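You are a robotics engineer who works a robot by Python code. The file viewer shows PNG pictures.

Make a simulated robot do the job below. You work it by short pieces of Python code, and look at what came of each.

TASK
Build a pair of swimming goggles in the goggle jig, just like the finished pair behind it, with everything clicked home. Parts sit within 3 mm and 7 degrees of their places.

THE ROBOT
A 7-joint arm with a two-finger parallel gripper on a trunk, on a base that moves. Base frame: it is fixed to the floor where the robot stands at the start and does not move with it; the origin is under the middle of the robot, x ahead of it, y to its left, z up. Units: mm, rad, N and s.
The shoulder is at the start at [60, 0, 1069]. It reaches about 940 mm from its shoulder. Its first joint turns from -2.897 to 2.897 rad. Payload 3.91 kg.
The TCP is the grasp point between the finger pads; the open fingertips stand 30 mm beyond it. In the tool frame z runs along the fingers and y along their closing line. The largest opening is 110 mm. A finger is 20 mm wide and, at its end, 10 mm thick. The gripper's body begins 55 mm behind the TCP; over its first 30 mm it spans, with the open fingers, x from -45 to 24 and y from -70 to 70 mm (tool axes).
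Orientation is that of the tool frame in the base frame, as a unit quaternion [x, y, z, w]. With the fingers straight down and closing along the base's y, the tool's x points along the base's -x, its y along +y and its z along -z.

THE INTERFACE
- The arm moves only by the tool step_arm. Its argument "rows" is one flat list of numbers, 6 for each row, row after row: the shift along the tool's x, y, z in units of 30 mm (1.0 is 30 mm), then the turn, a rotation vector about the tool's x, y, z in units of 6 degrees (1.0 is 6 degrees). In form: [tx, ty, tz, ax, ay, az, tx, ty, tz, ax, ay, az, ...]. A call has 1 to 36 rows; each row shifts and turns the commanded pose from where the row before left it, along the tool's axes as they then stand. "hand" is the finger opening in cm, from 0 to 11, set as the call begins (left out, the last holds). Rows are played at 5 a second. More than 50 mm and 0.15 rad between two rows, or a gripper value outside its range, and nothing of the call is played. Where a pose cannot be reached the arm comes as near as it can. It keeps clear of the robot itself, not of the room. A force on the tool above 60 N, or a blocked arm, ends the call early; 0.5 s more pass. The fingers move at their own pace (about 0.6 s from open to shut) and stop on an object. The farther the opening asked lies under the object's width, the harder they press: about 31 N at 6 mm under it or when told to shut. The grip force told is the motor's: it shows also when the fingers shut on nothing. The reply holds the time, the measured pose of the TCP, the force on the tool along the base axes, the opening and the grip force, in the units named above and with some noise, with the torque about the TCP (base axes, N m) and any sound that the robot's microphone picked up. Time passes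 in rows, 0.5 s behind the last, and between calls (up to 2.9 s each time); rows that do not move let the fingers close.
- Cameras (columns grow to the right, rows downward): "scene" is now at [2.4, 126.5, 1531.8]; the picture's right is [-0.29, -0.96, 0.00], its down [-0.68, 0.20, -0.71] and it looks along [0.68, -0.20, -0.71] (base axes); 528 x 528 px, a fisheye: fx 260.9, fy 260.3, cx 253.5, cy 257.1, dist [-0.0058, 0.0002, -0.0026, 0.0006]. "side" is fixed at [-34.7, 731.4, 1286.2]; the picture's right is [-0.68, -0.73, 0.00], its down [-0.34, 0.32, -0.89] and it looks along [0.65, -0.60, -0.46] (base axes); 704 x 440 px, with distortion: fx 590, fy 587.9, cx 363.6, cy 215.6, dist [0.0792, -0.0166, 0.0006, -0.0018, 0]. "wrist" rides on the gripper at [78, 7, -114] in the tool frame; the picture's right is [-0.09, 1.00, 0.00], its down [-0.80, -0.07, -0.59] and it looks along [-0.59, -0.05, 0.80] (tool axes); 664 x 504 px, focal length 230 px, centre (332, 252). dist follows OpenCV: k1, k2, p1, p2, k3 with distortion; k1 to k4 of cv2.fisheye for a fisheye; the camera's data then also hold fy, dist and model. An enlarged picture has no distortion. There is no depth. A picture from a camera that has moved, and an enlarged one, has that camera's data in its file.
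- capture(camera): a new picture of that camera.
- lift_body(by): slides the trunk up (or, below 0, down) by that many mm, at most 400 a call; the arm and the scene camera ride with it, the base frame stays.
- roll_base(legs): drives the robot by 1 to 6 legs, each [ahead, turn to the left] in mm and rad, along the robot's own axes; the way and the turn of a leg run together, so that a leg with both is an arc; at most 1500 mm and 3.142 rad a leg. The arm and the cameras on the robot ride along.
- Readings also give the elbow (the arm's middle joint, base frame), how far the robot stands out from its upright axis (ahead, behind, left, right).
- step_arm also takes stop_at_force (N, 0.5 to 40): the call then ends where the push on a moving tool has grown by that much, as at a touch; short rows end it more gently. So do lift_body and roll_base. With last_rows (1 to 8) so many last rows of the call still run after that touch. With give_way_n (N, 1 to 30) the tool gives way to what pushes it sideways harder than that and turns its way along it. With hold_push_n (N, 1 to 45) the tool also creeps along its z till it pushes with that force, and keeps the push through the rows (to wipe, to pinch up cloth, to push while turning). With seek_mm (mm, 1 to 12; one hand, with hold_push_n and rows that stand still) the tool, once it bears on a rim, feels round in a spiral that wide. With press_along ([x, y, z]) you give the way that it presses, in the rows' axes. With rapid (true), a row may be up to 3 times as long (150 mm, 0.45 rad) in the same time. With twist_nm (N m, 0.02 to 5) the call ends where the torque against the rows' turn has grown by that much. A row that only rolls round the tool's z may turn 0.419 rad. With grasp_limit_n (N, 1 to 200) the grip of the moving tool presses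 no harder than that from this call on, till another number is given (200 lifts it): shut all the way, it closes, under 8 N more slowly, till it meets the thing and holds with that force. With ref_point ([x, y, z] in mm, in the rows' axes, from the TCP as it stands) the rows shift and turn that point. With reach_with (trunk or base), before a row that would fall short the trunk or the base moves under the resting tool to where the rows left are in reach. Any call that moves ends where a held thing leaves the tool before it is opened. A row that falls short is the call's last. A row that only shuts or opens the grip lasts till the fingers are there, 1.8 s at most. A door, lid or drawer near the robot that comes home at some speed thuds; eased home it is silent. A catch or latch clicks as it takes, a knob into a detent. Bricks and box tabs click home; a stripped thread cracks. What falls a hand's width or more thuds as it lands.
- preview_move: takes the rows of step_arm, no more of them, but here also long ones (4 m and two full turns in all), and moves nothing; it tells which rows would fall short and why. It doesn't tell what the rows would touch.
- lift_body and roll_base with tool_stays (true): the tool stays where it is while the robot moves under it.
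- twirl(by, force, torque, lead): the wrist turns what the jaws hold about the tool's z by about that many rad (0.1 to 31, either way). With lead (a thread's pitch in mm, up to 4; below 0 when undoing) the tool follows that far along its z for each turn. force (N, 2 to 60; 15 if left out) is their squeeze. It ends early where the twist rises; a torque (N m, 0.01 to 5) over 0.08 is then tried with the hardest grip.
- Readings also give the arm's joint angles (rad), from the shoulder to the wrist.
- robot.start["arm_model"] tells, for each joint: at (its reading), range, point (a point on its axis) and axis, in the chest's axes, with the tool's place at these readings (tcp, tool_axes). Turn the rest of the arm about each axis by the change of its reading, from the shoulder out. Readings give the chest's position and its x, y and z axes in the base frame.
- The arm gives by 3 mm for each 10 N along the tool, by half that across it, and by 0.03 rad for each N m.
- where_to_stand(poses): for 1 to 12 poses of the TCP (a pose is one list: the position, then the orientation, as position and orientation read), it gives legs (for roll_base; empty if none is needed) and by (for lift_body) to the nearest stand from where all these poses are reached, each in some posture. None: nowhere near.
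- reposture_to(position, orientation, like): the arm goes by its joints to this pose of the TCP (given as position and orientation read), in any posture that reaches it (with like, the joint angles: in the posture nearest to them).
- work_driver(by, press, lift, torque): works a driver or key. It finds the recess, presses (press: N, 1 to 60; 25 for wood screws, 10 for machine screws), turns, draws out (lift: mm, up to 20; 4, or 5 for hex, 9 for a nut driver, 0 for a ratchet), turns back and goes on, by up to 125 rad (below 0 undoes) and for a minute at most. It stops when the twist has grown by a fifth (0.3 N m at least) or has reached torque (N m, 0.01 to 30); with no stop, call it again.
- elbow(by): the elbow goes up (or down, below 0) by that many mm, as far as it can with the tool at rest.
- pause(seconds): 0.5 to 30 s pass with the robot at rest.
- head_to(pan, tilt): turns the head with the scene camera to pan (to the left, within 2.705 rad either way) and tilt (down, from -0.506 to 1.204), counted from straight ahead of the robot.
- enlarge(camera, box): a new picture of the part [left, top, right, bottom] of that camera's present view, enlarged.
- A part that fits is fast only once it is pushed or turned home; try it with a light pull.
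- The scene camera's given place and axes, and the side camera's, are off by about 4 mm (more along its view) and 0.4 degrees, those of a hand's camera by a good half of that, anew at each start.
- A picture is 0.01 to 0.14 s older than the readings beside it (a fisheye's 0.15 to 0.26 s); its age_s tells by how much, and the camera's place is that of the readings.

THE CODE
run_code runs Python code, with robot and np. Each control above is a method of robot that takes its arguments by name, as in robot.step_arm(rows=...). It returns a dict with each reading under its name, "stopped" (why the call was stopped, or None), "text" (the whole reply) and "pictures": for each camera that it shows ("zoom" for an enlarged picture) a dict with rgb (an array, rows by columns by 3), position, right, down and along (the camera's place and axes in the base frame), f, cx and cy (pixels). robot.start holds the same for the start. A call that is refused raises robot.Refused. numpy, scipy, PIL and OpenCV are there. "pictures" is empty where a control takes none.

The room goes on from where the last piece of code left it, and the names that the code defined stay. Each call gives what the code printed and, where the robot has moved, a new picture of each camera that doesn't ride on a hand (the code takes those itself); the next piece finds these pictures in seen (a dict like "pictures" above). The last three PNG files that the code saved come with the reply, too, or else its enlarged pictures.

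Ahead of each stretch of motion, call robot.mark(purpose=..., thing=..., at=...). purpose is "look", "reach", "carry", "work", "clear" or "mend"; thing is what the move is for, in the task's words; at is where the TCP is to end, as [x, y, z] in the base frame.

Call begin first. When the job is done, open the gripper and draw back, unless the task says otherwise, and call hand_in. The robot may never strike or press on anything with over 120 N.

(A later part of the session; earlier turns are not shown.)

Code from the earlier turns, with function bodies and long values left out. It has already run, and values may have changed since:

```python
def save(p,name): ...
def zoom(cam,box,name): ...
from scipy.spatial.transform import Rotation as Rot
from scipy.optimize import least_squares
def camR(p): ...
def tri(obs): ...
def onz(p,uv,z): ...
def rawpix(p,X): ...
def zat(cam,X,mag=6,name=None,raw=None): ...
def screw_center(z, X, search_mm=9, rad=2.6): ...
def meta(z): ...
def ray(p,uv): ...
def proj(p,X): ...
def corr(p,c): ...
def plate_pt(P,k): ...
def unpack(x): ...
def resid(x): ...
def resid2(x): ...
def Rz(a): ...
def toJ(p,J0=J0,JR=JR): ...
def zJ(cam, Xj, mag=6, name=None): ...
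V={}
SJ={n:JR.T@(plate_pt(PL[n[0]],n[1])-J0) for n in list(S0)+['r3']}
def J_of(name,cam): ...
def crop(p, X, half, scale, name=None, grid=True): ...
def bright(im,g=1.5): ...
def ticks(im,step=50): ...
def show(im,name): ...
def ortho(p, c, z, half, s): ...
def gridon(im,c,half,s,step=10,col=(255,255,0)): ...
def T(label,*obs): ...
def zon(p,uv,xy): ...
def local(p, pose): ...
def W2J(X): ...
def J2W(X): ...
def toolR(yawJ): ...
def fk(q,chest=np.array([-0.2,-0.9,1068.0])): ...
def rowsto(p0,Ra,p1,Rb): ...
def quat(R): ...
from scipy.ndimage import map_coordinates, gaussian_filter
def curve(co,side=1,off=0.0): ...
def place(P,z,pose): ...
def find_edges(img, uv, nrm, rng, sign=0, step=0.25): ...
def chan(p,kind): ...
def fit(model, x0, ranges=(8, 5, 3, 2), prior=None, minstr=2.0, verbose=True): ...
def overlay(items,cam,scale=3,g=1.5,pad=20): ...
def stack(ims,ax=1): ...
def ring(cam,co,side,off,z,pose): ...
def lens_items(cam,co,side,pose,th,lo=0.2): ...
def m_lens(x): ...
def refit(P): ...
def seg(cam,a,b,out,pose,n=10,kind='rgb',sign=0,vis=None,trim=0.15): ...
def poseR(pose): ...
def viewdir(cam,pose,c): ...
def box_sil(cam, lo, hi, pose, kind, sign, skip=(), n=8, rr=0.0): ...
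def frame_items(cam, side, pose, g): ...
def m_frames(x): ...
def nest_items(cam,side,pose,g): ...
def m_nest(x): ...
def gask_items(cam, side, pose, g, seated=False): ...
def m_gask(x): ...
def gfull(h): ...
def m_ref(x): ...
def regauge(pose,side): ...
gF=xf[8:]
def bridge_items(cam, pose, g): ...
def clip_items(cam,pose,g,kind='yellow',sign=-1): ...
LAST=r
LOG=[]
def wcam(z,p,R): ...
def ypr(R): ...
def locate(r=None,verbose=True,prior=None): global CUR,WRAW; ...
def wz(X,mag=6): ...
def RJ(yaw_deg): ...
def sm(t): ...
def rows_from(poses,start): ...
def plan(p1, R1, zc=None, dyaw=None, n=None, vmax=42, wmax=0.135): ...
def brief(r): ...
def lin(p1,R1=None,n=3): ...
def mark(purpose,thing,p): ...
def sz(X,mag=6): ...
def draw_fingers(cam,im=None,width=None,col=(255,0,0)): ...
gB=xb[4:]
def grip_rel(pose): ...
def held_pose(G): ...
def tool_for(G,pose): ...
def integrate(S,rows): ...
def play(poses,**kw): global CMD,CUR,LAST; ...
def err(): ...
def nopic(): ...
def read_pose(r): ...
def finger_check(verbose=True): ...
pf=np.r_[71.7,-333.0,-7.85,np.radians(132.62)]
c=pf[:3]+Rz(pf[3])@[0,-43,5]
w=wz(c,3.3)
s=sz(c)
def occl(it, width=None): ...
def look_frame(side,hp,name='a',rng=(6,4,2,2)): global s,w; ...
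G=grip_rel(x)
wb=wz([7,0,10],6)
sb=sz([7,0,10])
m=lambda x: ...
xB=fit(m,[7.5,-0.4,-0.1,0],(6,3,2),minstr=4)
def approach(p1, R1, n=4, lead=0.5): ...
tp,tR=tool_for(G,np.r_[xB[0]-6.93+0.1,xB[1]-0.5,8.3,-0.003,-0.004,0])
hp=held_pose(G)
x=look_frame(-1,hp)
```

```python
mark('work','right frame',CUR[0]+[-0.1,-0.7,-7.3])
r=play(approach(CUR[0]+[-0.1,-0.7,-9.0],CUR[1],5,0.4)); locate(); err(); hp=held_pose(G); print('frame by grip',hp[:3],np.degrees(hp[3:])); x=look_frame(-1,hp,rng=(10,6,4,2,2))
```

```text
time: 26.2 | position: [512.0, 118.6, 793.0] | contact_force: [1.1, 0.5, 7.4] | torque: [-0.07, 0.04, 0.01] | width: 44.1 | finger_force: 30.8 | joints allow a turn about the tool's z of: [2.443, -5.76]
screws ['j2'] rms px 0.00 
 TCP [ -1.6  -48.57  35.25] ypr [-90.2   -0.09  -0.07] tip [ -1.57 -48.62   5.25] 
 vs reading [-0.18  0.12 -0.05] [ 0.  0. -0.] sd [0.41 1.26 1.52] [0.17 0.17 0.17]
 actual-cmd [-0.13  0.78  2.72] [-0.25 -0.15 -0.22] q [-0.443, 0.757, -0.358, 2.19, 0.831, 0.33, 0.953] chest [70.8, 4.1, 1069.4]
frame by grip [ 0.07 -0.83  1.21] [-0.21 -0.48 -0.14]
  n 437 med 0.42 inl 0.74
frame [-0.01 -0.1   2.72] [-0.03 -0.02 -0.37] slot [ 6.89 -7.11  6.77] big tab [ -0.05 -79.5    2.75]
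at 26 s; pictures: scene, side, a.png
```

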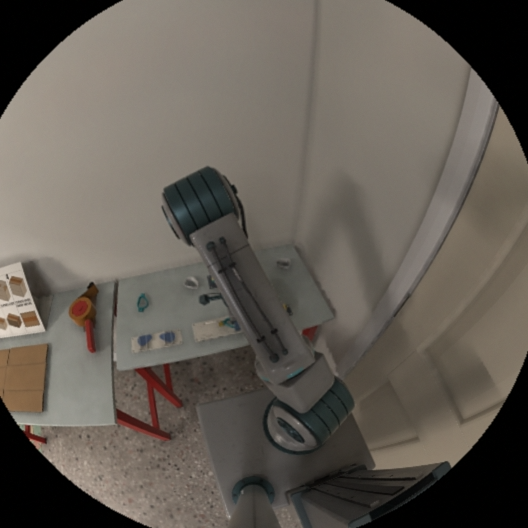

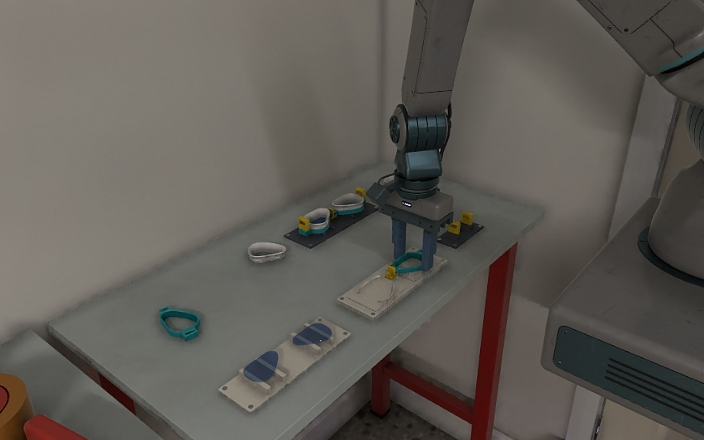

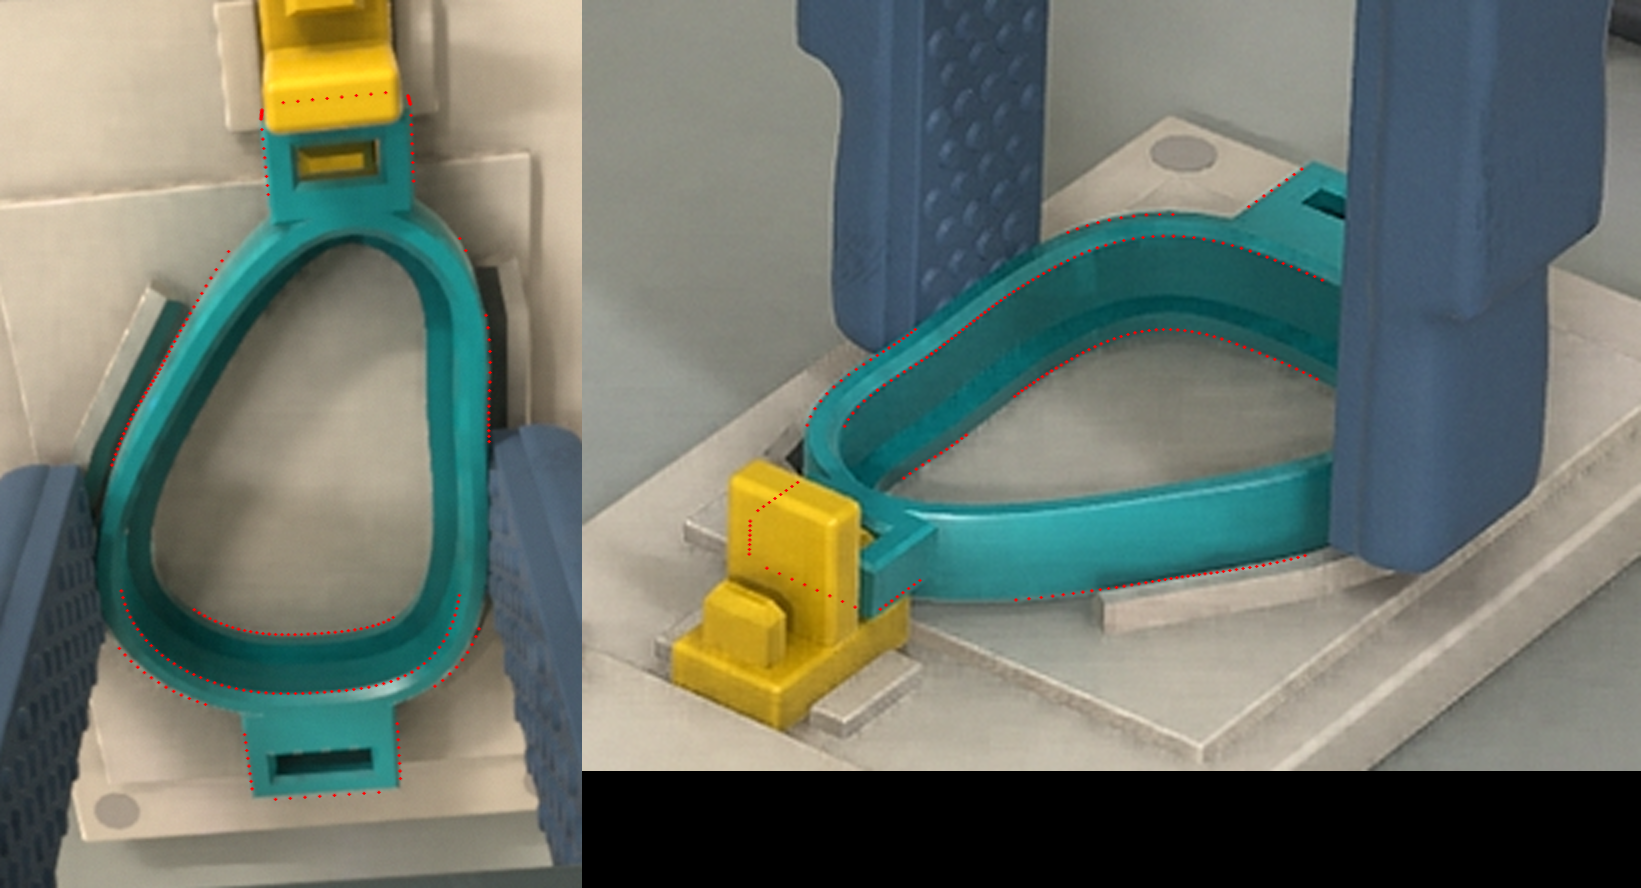

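```python
def circ(cam,X,rad=3.2,n=20):
    th=np.linspace(0,2*np.pi,n,endpoint=False); N=np.c_[np.cos(th),np.sin(th),0*th]
    return (cam,X+rad*N,np.c_[-N[:,1],N[:,0],0*th],N,np.ones(n,bool),'gray',0)
def screw_edge(z,X,sign,rng_mm=2.2):
    # robust centre from the disc's edge
    c=proj(z,X)[0]; it=circ(z,X,3.2,48); uv=proj(z,it[1]); t=np.roll(uv,-1,0)-np.roll(uv,1,0); t/=np.linalg.norm(t,axis=1)[:,None]; n=np.c_[t[:,1],-t[:,0]]; n*=np.sign(((uv-c)*n).sum(1))[:,None]
    g=np.log(chan(z,'gray')+5); gy,gx=np.gradient(gaussian_filter(g,0.7)); Rp=np.linalg.norm(uv-c,axis=1).max(); m=int(Rp/3.2*rng_mm*2)
    dd=np.arange(-m,m+1); DX,DY=np.meshgrid(dd,dd); xs=uv[:,0,None]+DX.ravel(); ys=uv[:,1,None]+DY.ravel()
    sc=(map_coordinates(gx,[ys,xs],order=1)*n[:,:1]+map_coordinates(gy,[ys,xs],order=1)*n[:,1:])*sign
    q=np.tanh(sc/0.025).mean(0); k=q.argmax(); d=np.array([DX.ravel()[k],DY.ravel()[k]],float)
    if q[k]<0.6: return None,q[k]
    e,st=find_edges(g,uv+d,n,2.5,sign); ok=st>0.015
    if ok.sum()<30: return None,q[k]
    s=least_squares(lambda x:n[ok]@x[:2]+x[2]-e[ok],np.zeros(3),loss='cauchy',f_scale=0.5)
    return c+d+s.x[:2],q[k]
def locate(r=None,verbose=True):
    global CUR,WRAW
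    r=r or LAST; p,R=read_pose(r); WRAW=robot.capture(camera='wrist')['pictures']['wrist']; raw=wcam(WRAW,p,R); obs=[]
    for n,X in SJ.items():
        c=(X-raw['position'])@camR(raw)
        if c[2]<20: continue
        u,v=rawpix(raw,X)
        if not(4<u<660 and 4<v<500): continue
        if v>300 and 130<u<545: continue
        z=zat('wrist',X,6 if c[2]>200 else 4,raw=raw); uv,sc=screw_edge(wcam(z,p,R),X,1 if n[0] in 'jl' else -1)
        if uv is not None: obs.append((n,meta(z),uv))
    def res(x):
        Rr=Rot.from_rotvec(x[3:]).as_matrix()@R
        return np.r_[np.concatenate([(proj(wcam(z,p+x[:3],Rr),SJ[n])[0]-uv)/0.4 for n,z,uv in obs]) if obs else [],x[:3]/0.8,x[3:]/0.002]
    s=least_squares(res,np.zeros(6),loss='soft_l1',f_scale=2,x_scale='jac'); x=s.x; sd=np.sqrt(np.diag(np.linalg.inv(s.jac.T@s.jac)))
    CUR=(p+x[:3],Rot.from_rotvec(x[3:]).as_matrix()@R); LOG.append((r['position'],r['orientation'],CUR,obs,meta(WRAW)))
    if verbose: print('screws',[o[0] for o in obs],'rms px %.2f'%(0.4*np.sqrt(np.mean(s.fun[:-6]**2)) if obs else 0),'\n TCP',CUR[0],'ypr',ypr(CUR[1]),'tip',CUR[0]+30*CUR[1][:,2],'\n vs reading',x[:3],np.degrees(x[3:]),'sd',sd[:3],np.degrees(sd[3:]))
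    return CUR
locate(); hp=held_pose(G); print('frame by grip',hp[:3],np.degrees(hp[3:])); x=look_frame(-1,x)
s=sz([7,0,10]); a=crop(s,[7,0,9],(70,60),5); b=crop(V['side_refM'],[217,-90,9.6],(58,50),6)
show(stack([bright(a['rgb']),bright(b['rgb'])]),'a')
m=lambda x:bridge_items(s,np.r_[x[0],x[1],0,x[2]],gB); print(fit(m,[7.3,-0.3,0],(3,2),minstr=4))
```

```text
screws ['j2', 'r1'] rms px 0.04 
 TCP [ -1.48 -48.23  35.79] ypr [-90.25  -0.06  -0.14] tip [ -1.41 -48.26   5.79] 
 vs reading [-0.06  0.46  0.48] [ 0.03 -0.07 -0.06] sd [0.18 0.22 0.2 ] [0.11 0.1  0.06]
frame by grip [ 0.27 -0.47  1.78] [-0.27 -0.45 -0.21]
  n 445 med 0.38 inl 0.80
frame [ 0.2  -0.11  2.45] [-0.17 -0.27 -0.07] slot [ 7.11 -7.11  6.49] big tab [ -0.03 -79.51   2.82]
  n 65 med 0.42 inl 0.57
[ 7.41 -0.71 -0.  ]
at 26 s; pictures: a.png
```

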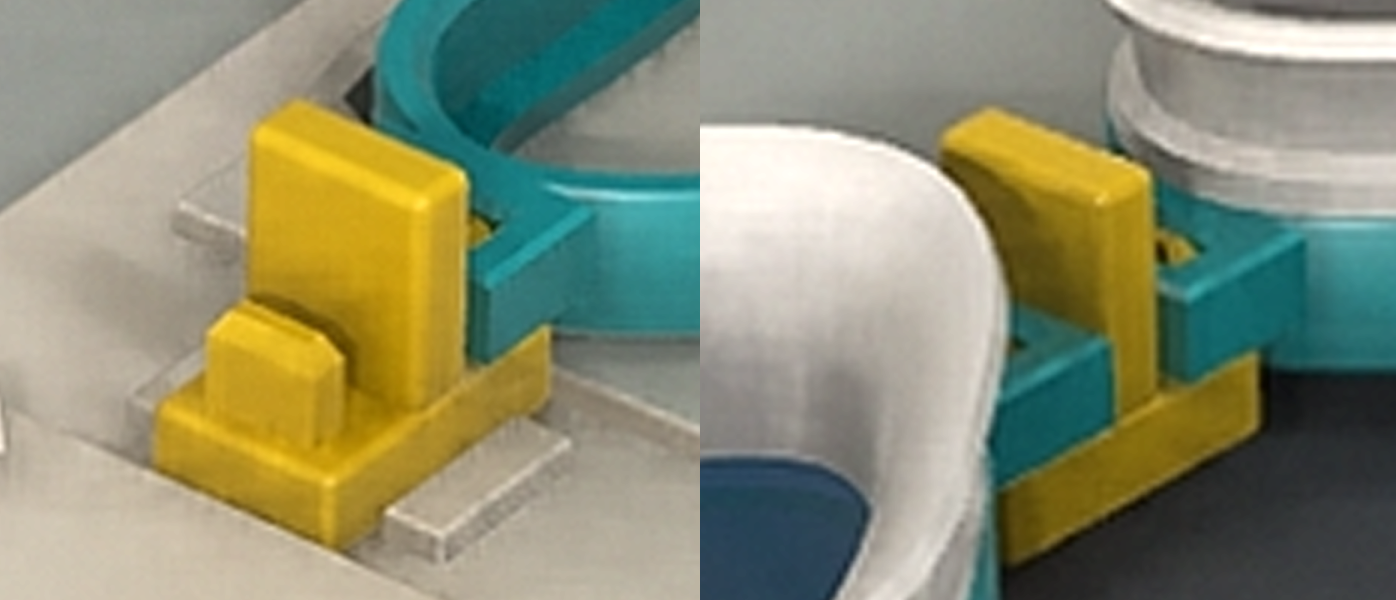

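```python
mark('work','right frame',CUR[0]+[0,0,-0.5])
r=play(lin(CUR[0]+[0,0,-4.0],CUR[1],4)); locate(); err(); x=look_frame(-1,x)
s=sz([7,0,10]); a=crop(s,[7,0,9],(70,60),5)
show(stack([bright(a['rgb']),bright(b['rgb'])]),'b')
```

```text
time: 27.1 | position: [512.0, 118.6, 793.0] | contact_force: [-0.2, 2.1, 18.9] | torque: [-0.03, 0.04, -0.06] | width: 44.1 | finger_force: 29.7 | joints allow a turn about the tool's z of: [2.443, -5.76]
screws ['j2', 'r1'] rms px 0.02 
 TCP [ -1.28 -47.93  35.97] ypr [-90.35  -0.14  -0.04] tip [ -1.26 -48.01   5.97] 
 vs reading [0.14 0.76 0.67] [ 0.02 -0.05  0.01] sd [0.18 0.21 0.19] [0.11 0.1  0.06]
 actual-cmd [0.21 1.41 7.44] [-0.4  -0.2  -0.18] q [-0.443, 0.757, -0.358, 2.189, 0.829, 0.332, 0.953] chest [71.0, 5.1, 1068.9]
  n 452 med 0.25 inl 0.79
frame [ 0.37 -0.25  2.31] [-0.27 -0.01  0.34] slot [ 7.29 -7.28  6.27] big tab [ -0.   -79.65   2.32]
at 27 s; pictures: scene, side, a.png, b.png
```

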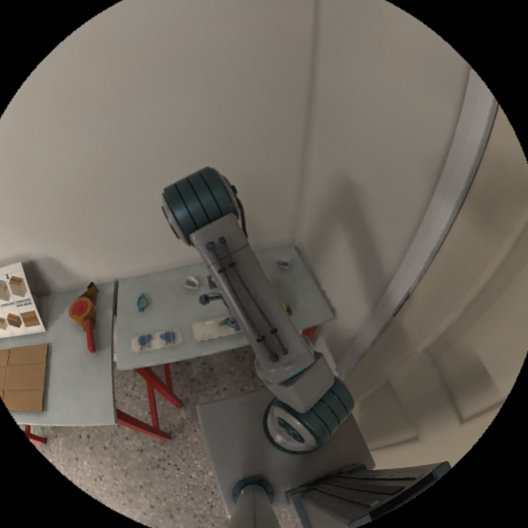

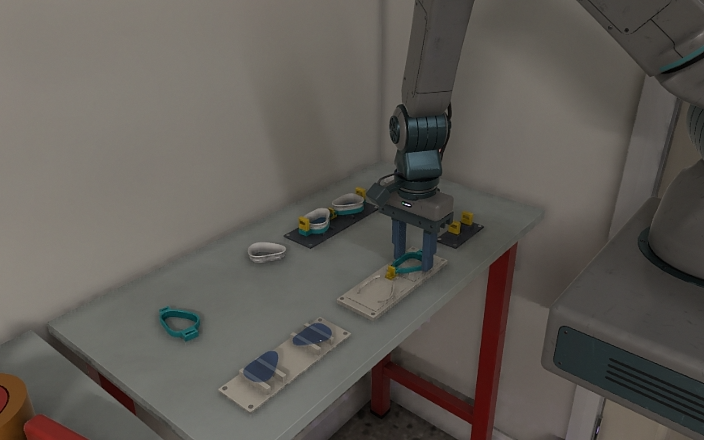

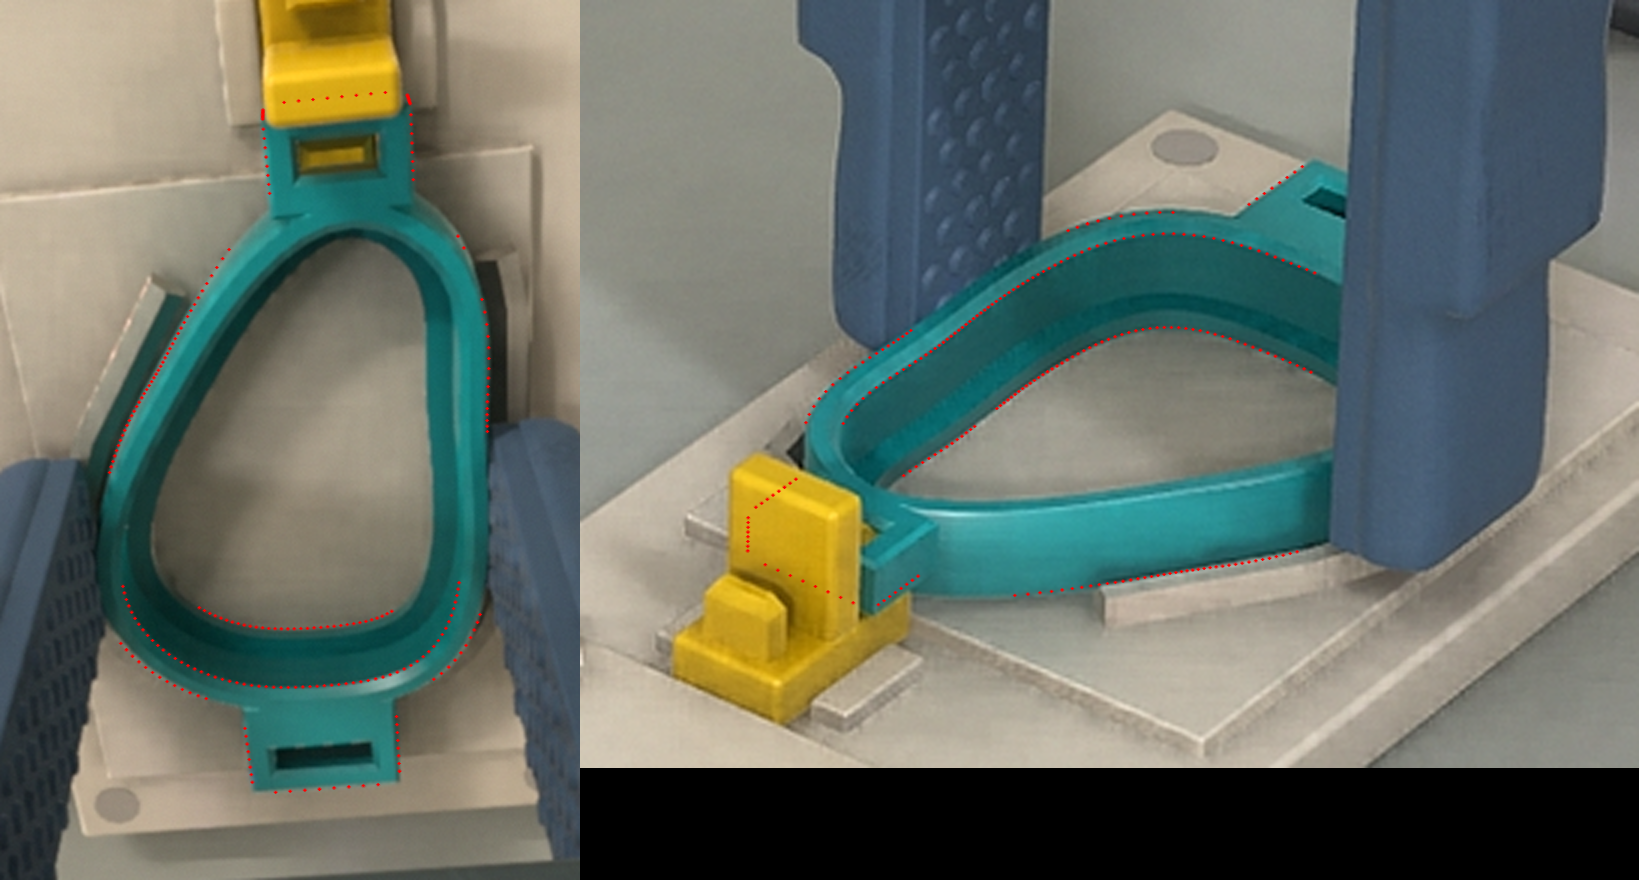

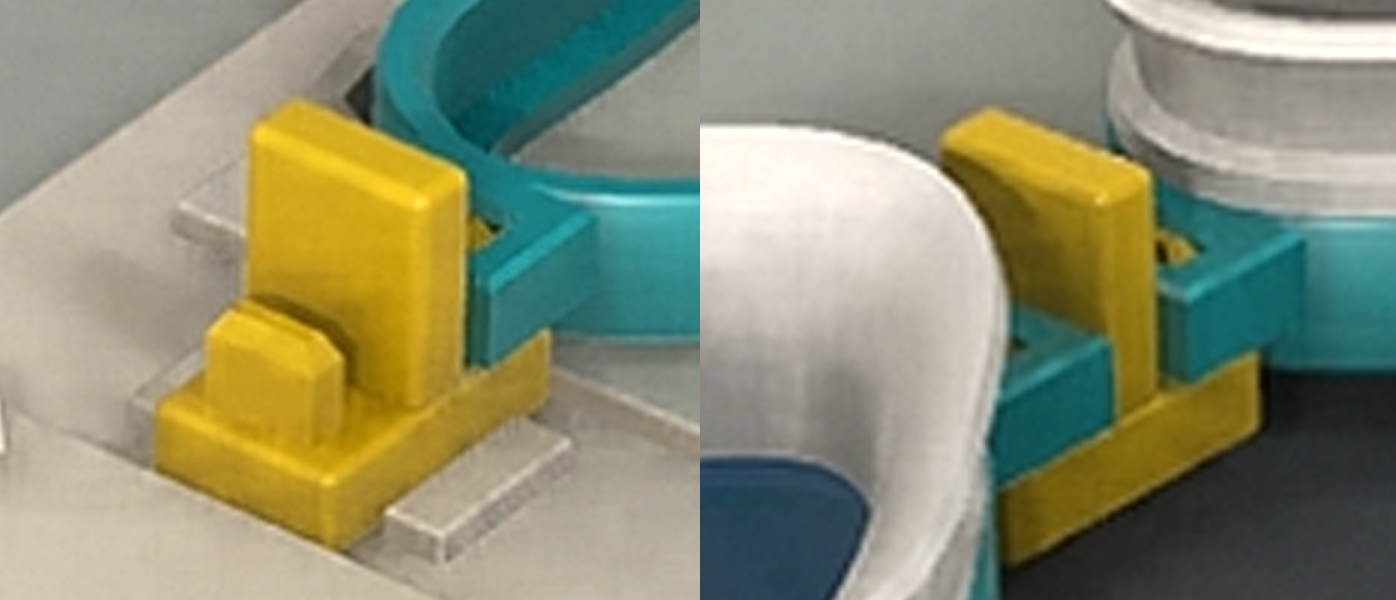

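```python
print(LAST['text'])
mark('work','right frame',CUR[0]+[0,0,1.5])
r=play(lin(CUR[0]+[0,0,7.3],CUR[1],4)); locate(); err(); hp=held_pose(G); print('frame by grip',hp[:3],np.degrees(hp[3:]))
s=sz([7,0,10]); a1=crop(s,[7,0,9],(70,60),5)
show(stack([bright(a['rgb']),bright(a1['rgb'])]),'b')
```

```text
time: 27.1
position: [512.0, 118.6, 793.0]
orientation: [0.66, 0.751, -0.001, 0.001]
contact_force: [-0.2, 2.1, 18.9]
torque: [-0.03, 0.04, -0.06]
width: 44.1
finger_force: 29.7
joint angles: [-0.443, 0.757, -0.358, 2.189, 0.829, 0.332, 0.953]
elbow: [375.8, 157.3, 1321.4]
joints allow a turn about the tool's z of: [2.443, -5.76]
trunk travel left (down, up): [-514.0, 96.0]
robot x, y, heading: [68.8, 5.0, 0.137]
stands out: [511.0, 259.0, 258.0, 258.0]
chest position: [71.0, 5.1, 1068.9]
chest axes: [[0.9905, 0.1374, 0.0008], [-0.1374, 0.9905, -0.0002], [-0.0009, 0.0001, 1.0]]
head pan, tilt: [-0.29, 0.782]
time: 28.3 | position: [512.1, 118.2, 794.5] | contact_force: [0.4, 0.5, -0.4] | torque: [-0.02, 0.01, 0.0] | width: 44.1 | finger_force: 30.4 | joints allow a turn about the tool's z of: [2.443, -5.76]
screws ['j2', 'r1'] rms px 0.03 
 TCP [ -1.43 -49.24  37.07] ypr [-90.26  -0.15  -0.03] tip [ -1.42 -49.32   7.07] 
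 vs reading [-0.05 -0.14  0.26] [ 0.01 -0.04 -0.06] sd [0.18 0.21 0.2 ] [0.11 0.1  0.06]
 actual-cmd [0.04 0.13 1.24] [-0.31 -0.21 -0.17] q [-0.443, 0.752, -0.361, 2.192, 0.826, 0.333, 0.953] chest [70.0, 4.9, 1068.3]
frame by grip [ 0.27 -1.54  2.98] [-0.27 -0.54 -0.1 ]
at 28 s; pictures: scene, side, b.png
```

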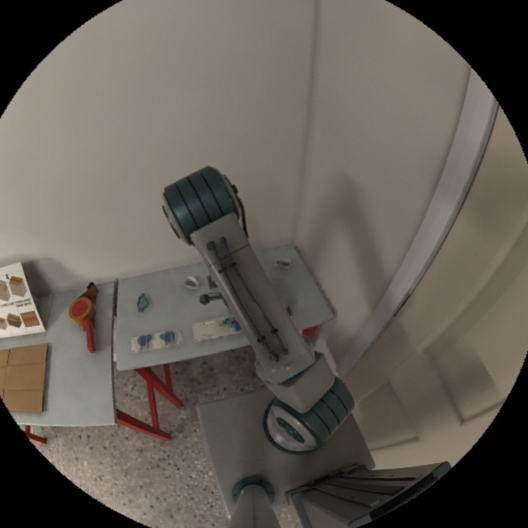

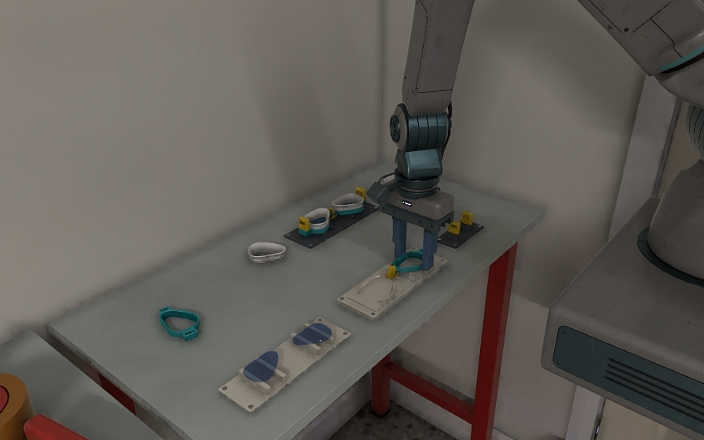

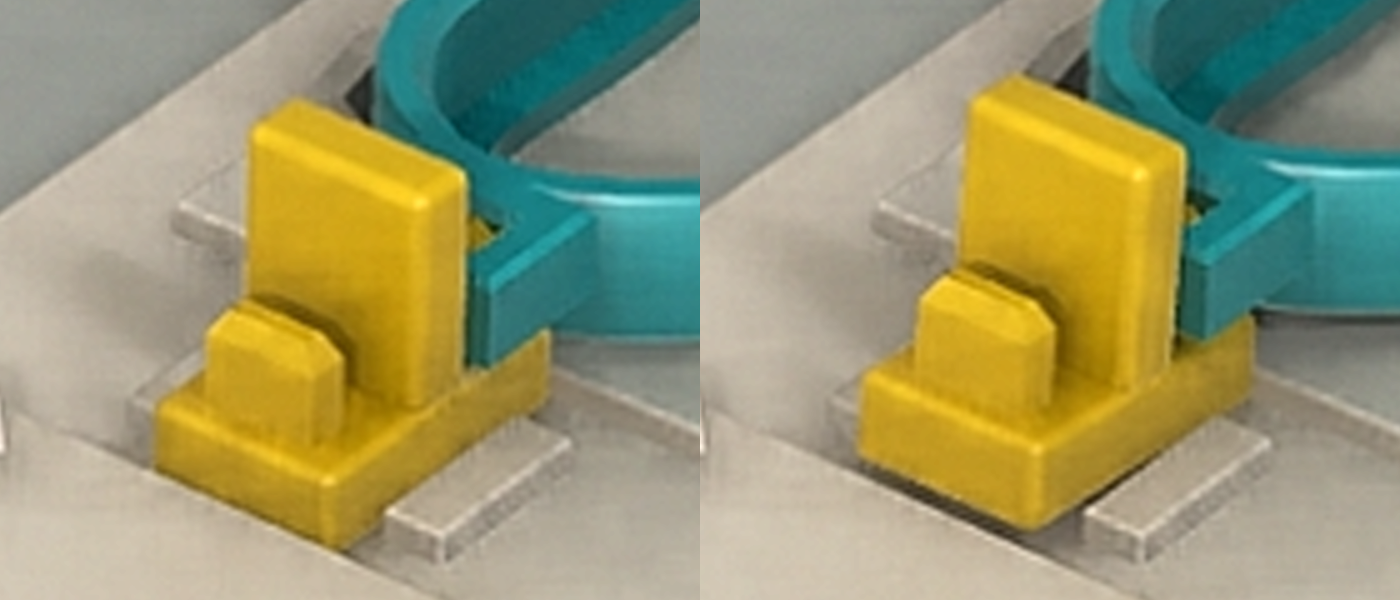

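```python
mark('work','right frame',CUR[0]+[-0.2,1.1,0])
r=play(lin(CUR[0]+[-0.25,1.1,0.1],CUR[1],2)); locate(); err(); hp=held_pose(G); print('frame by grip',hp[:3],np.degrees(hp[3:]))
s=sz([7,0,10]); a2=crop(s,[7,0,9],(70,60),5); w=wz([7,-5,10],6)
show(stack([stack([bright(a1['rgb']),bright(a2['rgb'])]),bright(crop(w,[7,-5,10],(150,150),2.5)['rgb'])],0),'b')
```

```text
time: 28.8 | position: [512.0, 118.3, 794.5] | contact_force: [0.7, 0.0, 0.4] | torque: [0.01, -0.01, 0.0] | width: 44.1 | finger_force: 30.3 | joints allow a turn about the tool's z of: [2.443, -5.76]
screws ['j2', 'r1'] rms px 0.01 
 TCP [ -1.46 -49.2   37.01] ypr [-90.23  -0.16  -0.01] tip [ -1.45 -49.28   7.01] 
 vs reading [ 0.01 -0.21  0.21] [ 0.   -0.02 -0.03] sd [0.17 0.21 0.19] [0.11 0.1  0.06]
 actual-cmd [ 0.27 -0.92  1.07] [-0.28 -0.22 -0.15] q [-0.445, 0.754, -0.363, 2.192, 0.826, 0.333, 0.955] chest [70.1, 4.9, 1068.4]
frame by grip [ 0.2  -1.49  2.91] [-0.24 -0.55 -0.08]
at 29 s; pictures: scene, side, b.png
```

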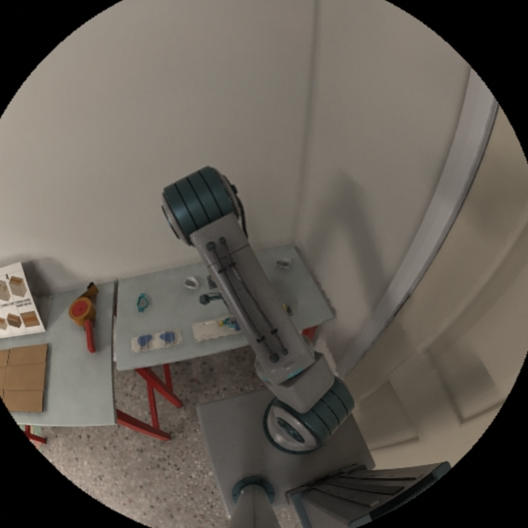

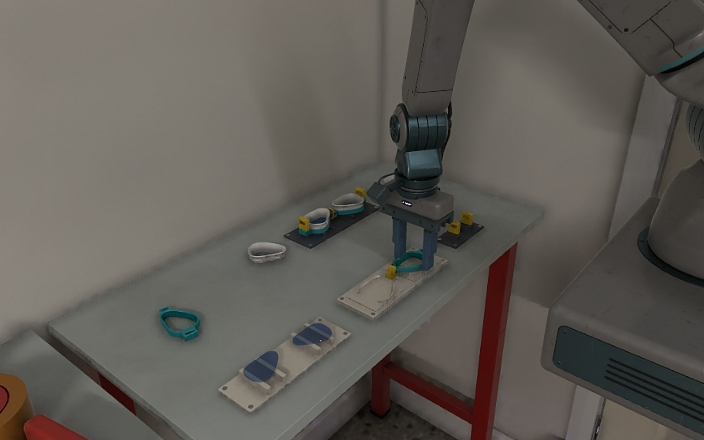

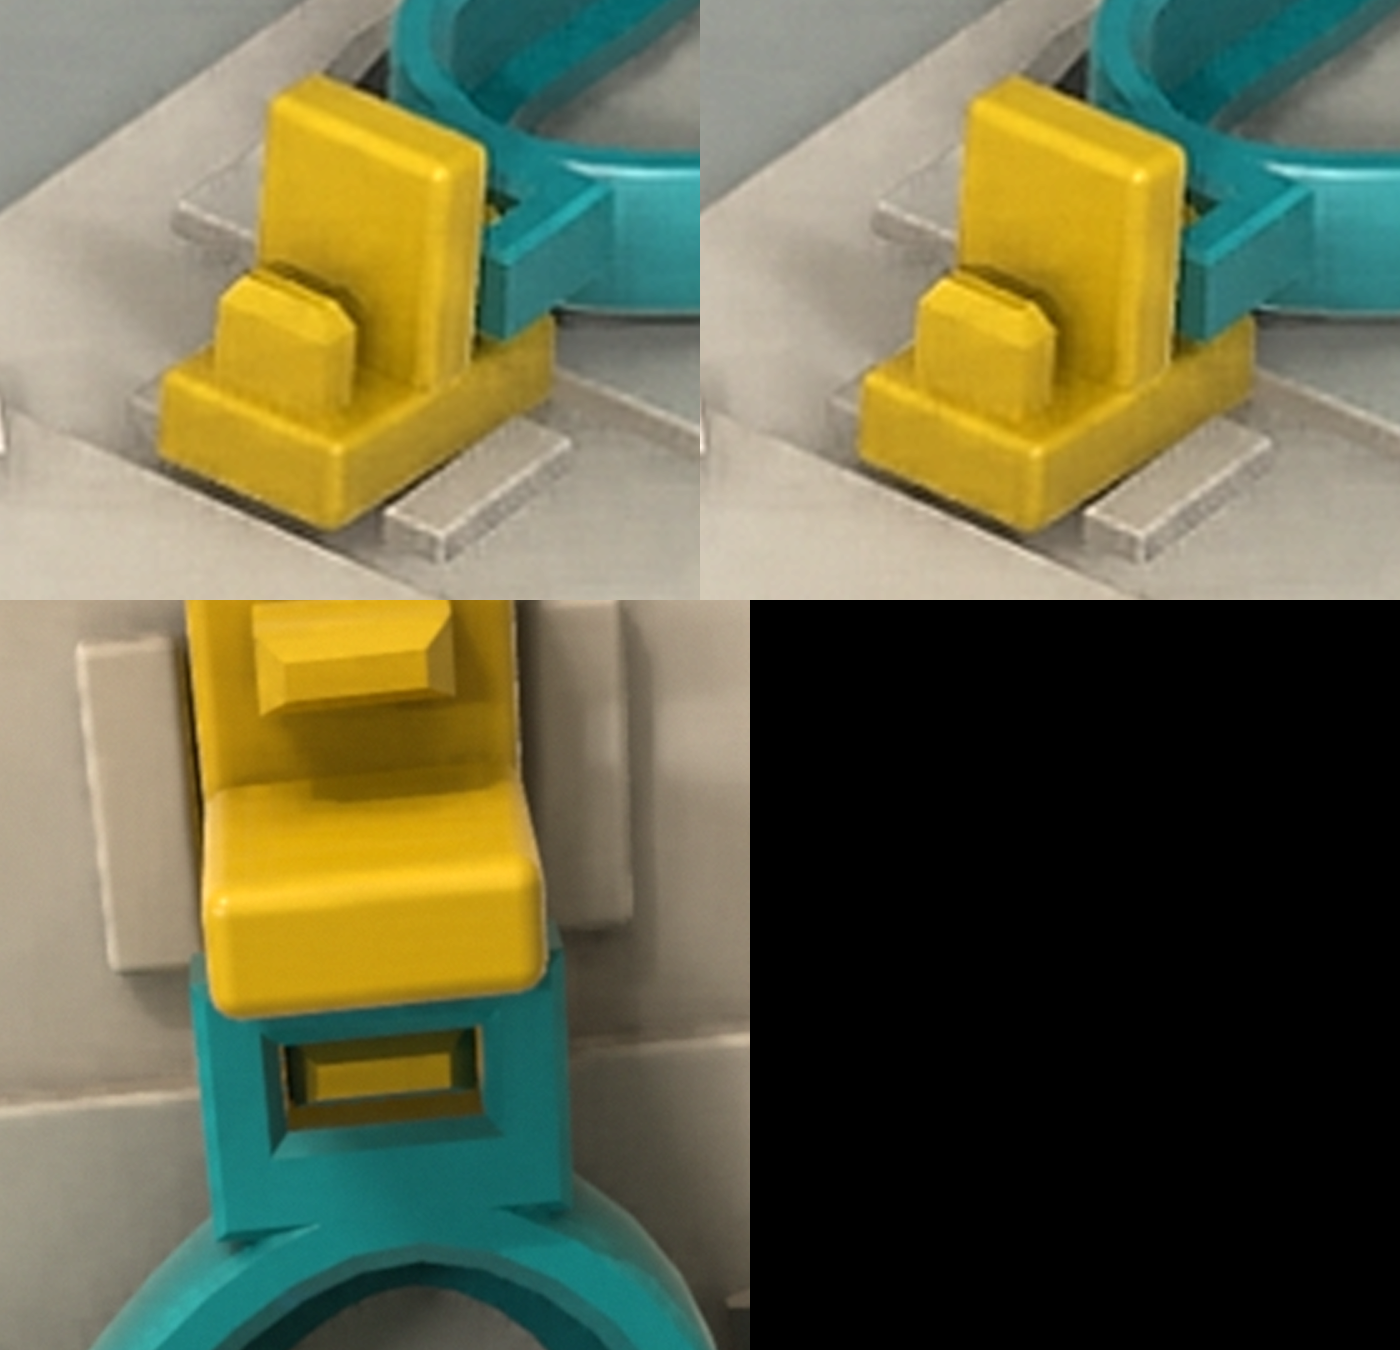

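```python
mark('work','right frame',CUR[0]+[-0.1,1.2,0])
r=play(lin(CUR[0]+[-0.1,1.3,0.0],CUR[1],2)); locate(); err(); hp=held_pose(G); print('frame by grip',hp[:3],np.degrees(hp[3:]))
s=sz([7,0,10]); a3=crop(s,[7,0,9],(70,60),5); w=wz([7,-5,10],6)
show(stack([stack([bright(a['rgb']),bright(a3['rgb'])]),bright(crop(w,[7,-5,10],(150,150),2.5)['rgb'])],0),'b')
```

```text
time: 29.3 | position: [512.4, 119.4, 794.8] | contact_force: [0.2, -0.9, 0.2] | torque: [0.03, -0.01, 0.02] | width: 44.1 | finger_force: 30.3 | joints allow a turn about the tool's z of: [2.443, -5.76]
screws ['j2', 'r1'] rms px 0.03 
 TCP [ -1.1  -47.59  37.08] ypr [-90.25   0.03   0.13] tip [ -1.17 -47.58   7.08] 
 vs reading [-0.18  0.36 -0.02] [ 0.02 -0.03 -0.05] sd [0.18 0.21 0.19] [0.11 0.1  0.06]
 actual-cmd [ 0.73 -0.62  1.14] [-0.3  -0.03 -0.01] q [-0.449, 0.754, -0.363, 2.19, 0.826, 0.335, 0.958] chest [70.1, 4.9, 1068.4]
frame by grip [0.49 0.22 3.14] [-0.26 -0.36  0.06]
at 29 s; pictures: scene, side, b.png
```

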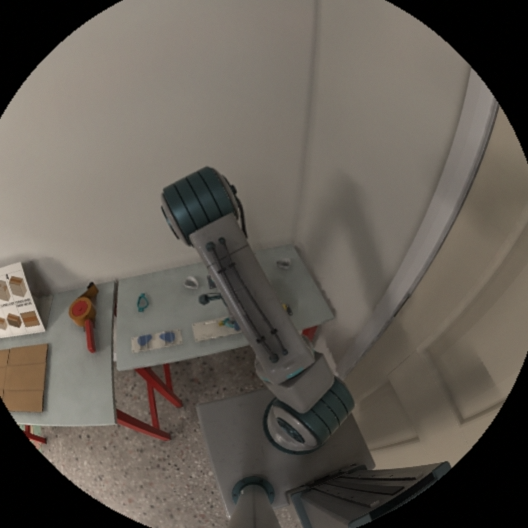

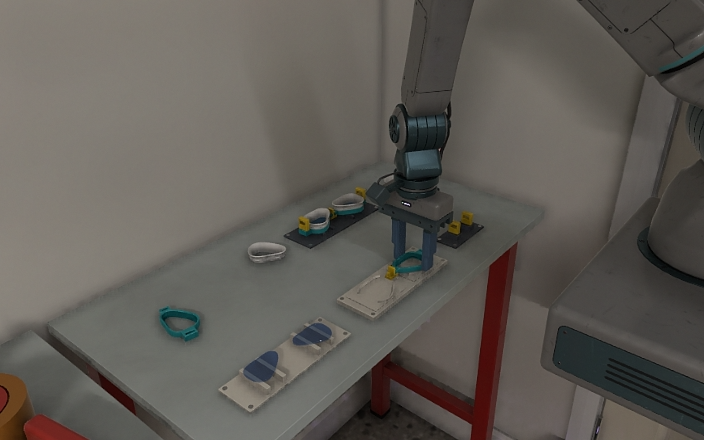

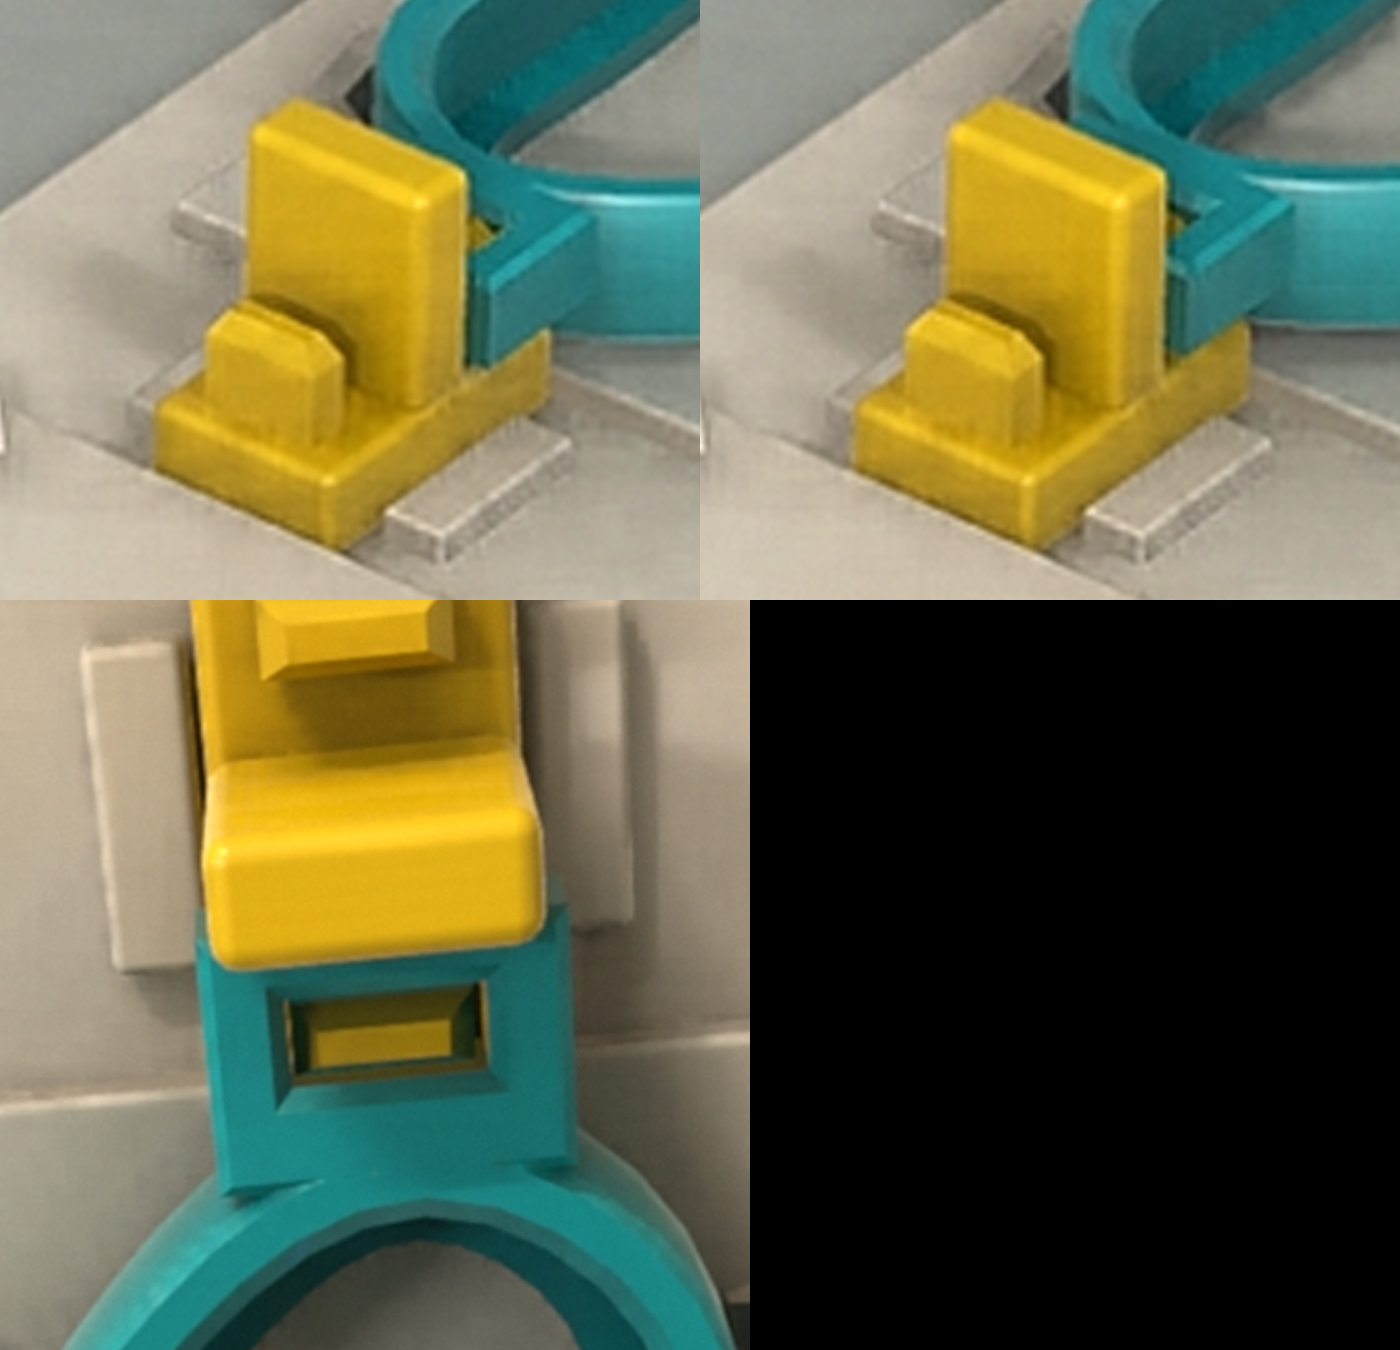

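```python
print('ours',zon(a,(428,205),(1.5,1.7)),zon(a,(487,282),(0.3,-2.85)))
print('ref',zon(b,(403,203),(211.1,-88.2)),zon(b,(488,298),(209.9,-92.8)))
mark('work','right frame',CUR[0]+[0,0,-1.1])
r=play(lin(CUR[0]+[-0.1,-0.5,-1.1-10.5],CUR[1],6)+[]); print(r['text']); locate(); err(); hp=held_pose(G); print('frame by grip',hp[:3],np.degrees(hp[3:]))
s=sz([7,0,10]); a4=crop(s,[7,0,9],(70,60),5); w=wz([7,-5,10],6)
show(stack([stack([bright(a['rgb']),bright(a4['rgb'])]),stack([bright(crop(w,[7,-5,10],(150,150),2)['rgb']),bright(crop(s,[-25,-45,6],(80,60),5)['rgb'])])],0),'b')
```

```text
ours [ 1.21  1.49 18.28] [ 0.34 -2.82 11.61]
ref [211.22 -88.09  18.21] [209.8  -92.89  11.14]
time: 30.8 | position: [511.9, 120.5, 791.8] | contact_force: [-1.6, 0.7, 28.9] | torque: [-0.06, 0.31, -0.01] | width: 44.1 | finger_force: 29.8 | joints allow a turn about the tool's z of: [2.443, -5.76]
time: 30.8
position: [511.9, 120.5, 791.8]
orientation: [0.659, 0.752, 0.0, -0.001]
contact_force: [-1.6, 0.7, 28.9]
torque: [-0.06, 0.31, -0.01]
width: 44.1
finger_force: 29.8
joint angles: [-0.443, 0.759, -0.358, 2.187, 0.829, 0.332, 0.956]
elbow: [376.4, 161.0, 1320.3]
joints allow a turn about the tool's z of: [2.443, -5.76]
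trunk travel left (down, up): [-514.0, 96.0]
robot x, y, heading: [68.8, 5.0, 0.137]
stands out: [511.0, 259.0, 258.0, 258.0]
chest position: [69.5, 5.0, 1068.7]
chest axes: [[0.9905, 0.1373, 0.0014], [-0.1373, 0.9905, 0.0], [-0.0014, -0.0002, 1.0]]
head pan, tilt: [-0.29, 0.782]
screws ['j2', 'r1'] rms px 0.04 
 TCP [ -1.45 -47.23  35.83] ypr [-90.28   0.1    0.  ] tip [ -1.45 -47.18   5.83] 
 vs reading [-0.19 -0.44  1.73] [ 0.01 -0.07 -0.08] sd [0.19 0.22 0.21] [0.11 0.1  0.07]
 actual-cmd [ 0.48  0.23 11.49] [-0.33  0.03 -0.14] q [-0.443, 0.759, -0.358, 2.187, 0.829, 0.332, 0.956] chest [69.5, 5.0, 1068.7]
frame by grip [0.25 0.62 1.95] [-0.29 -0.29 -0.06]
at 31 s; pictures: scene, side, b.png
```

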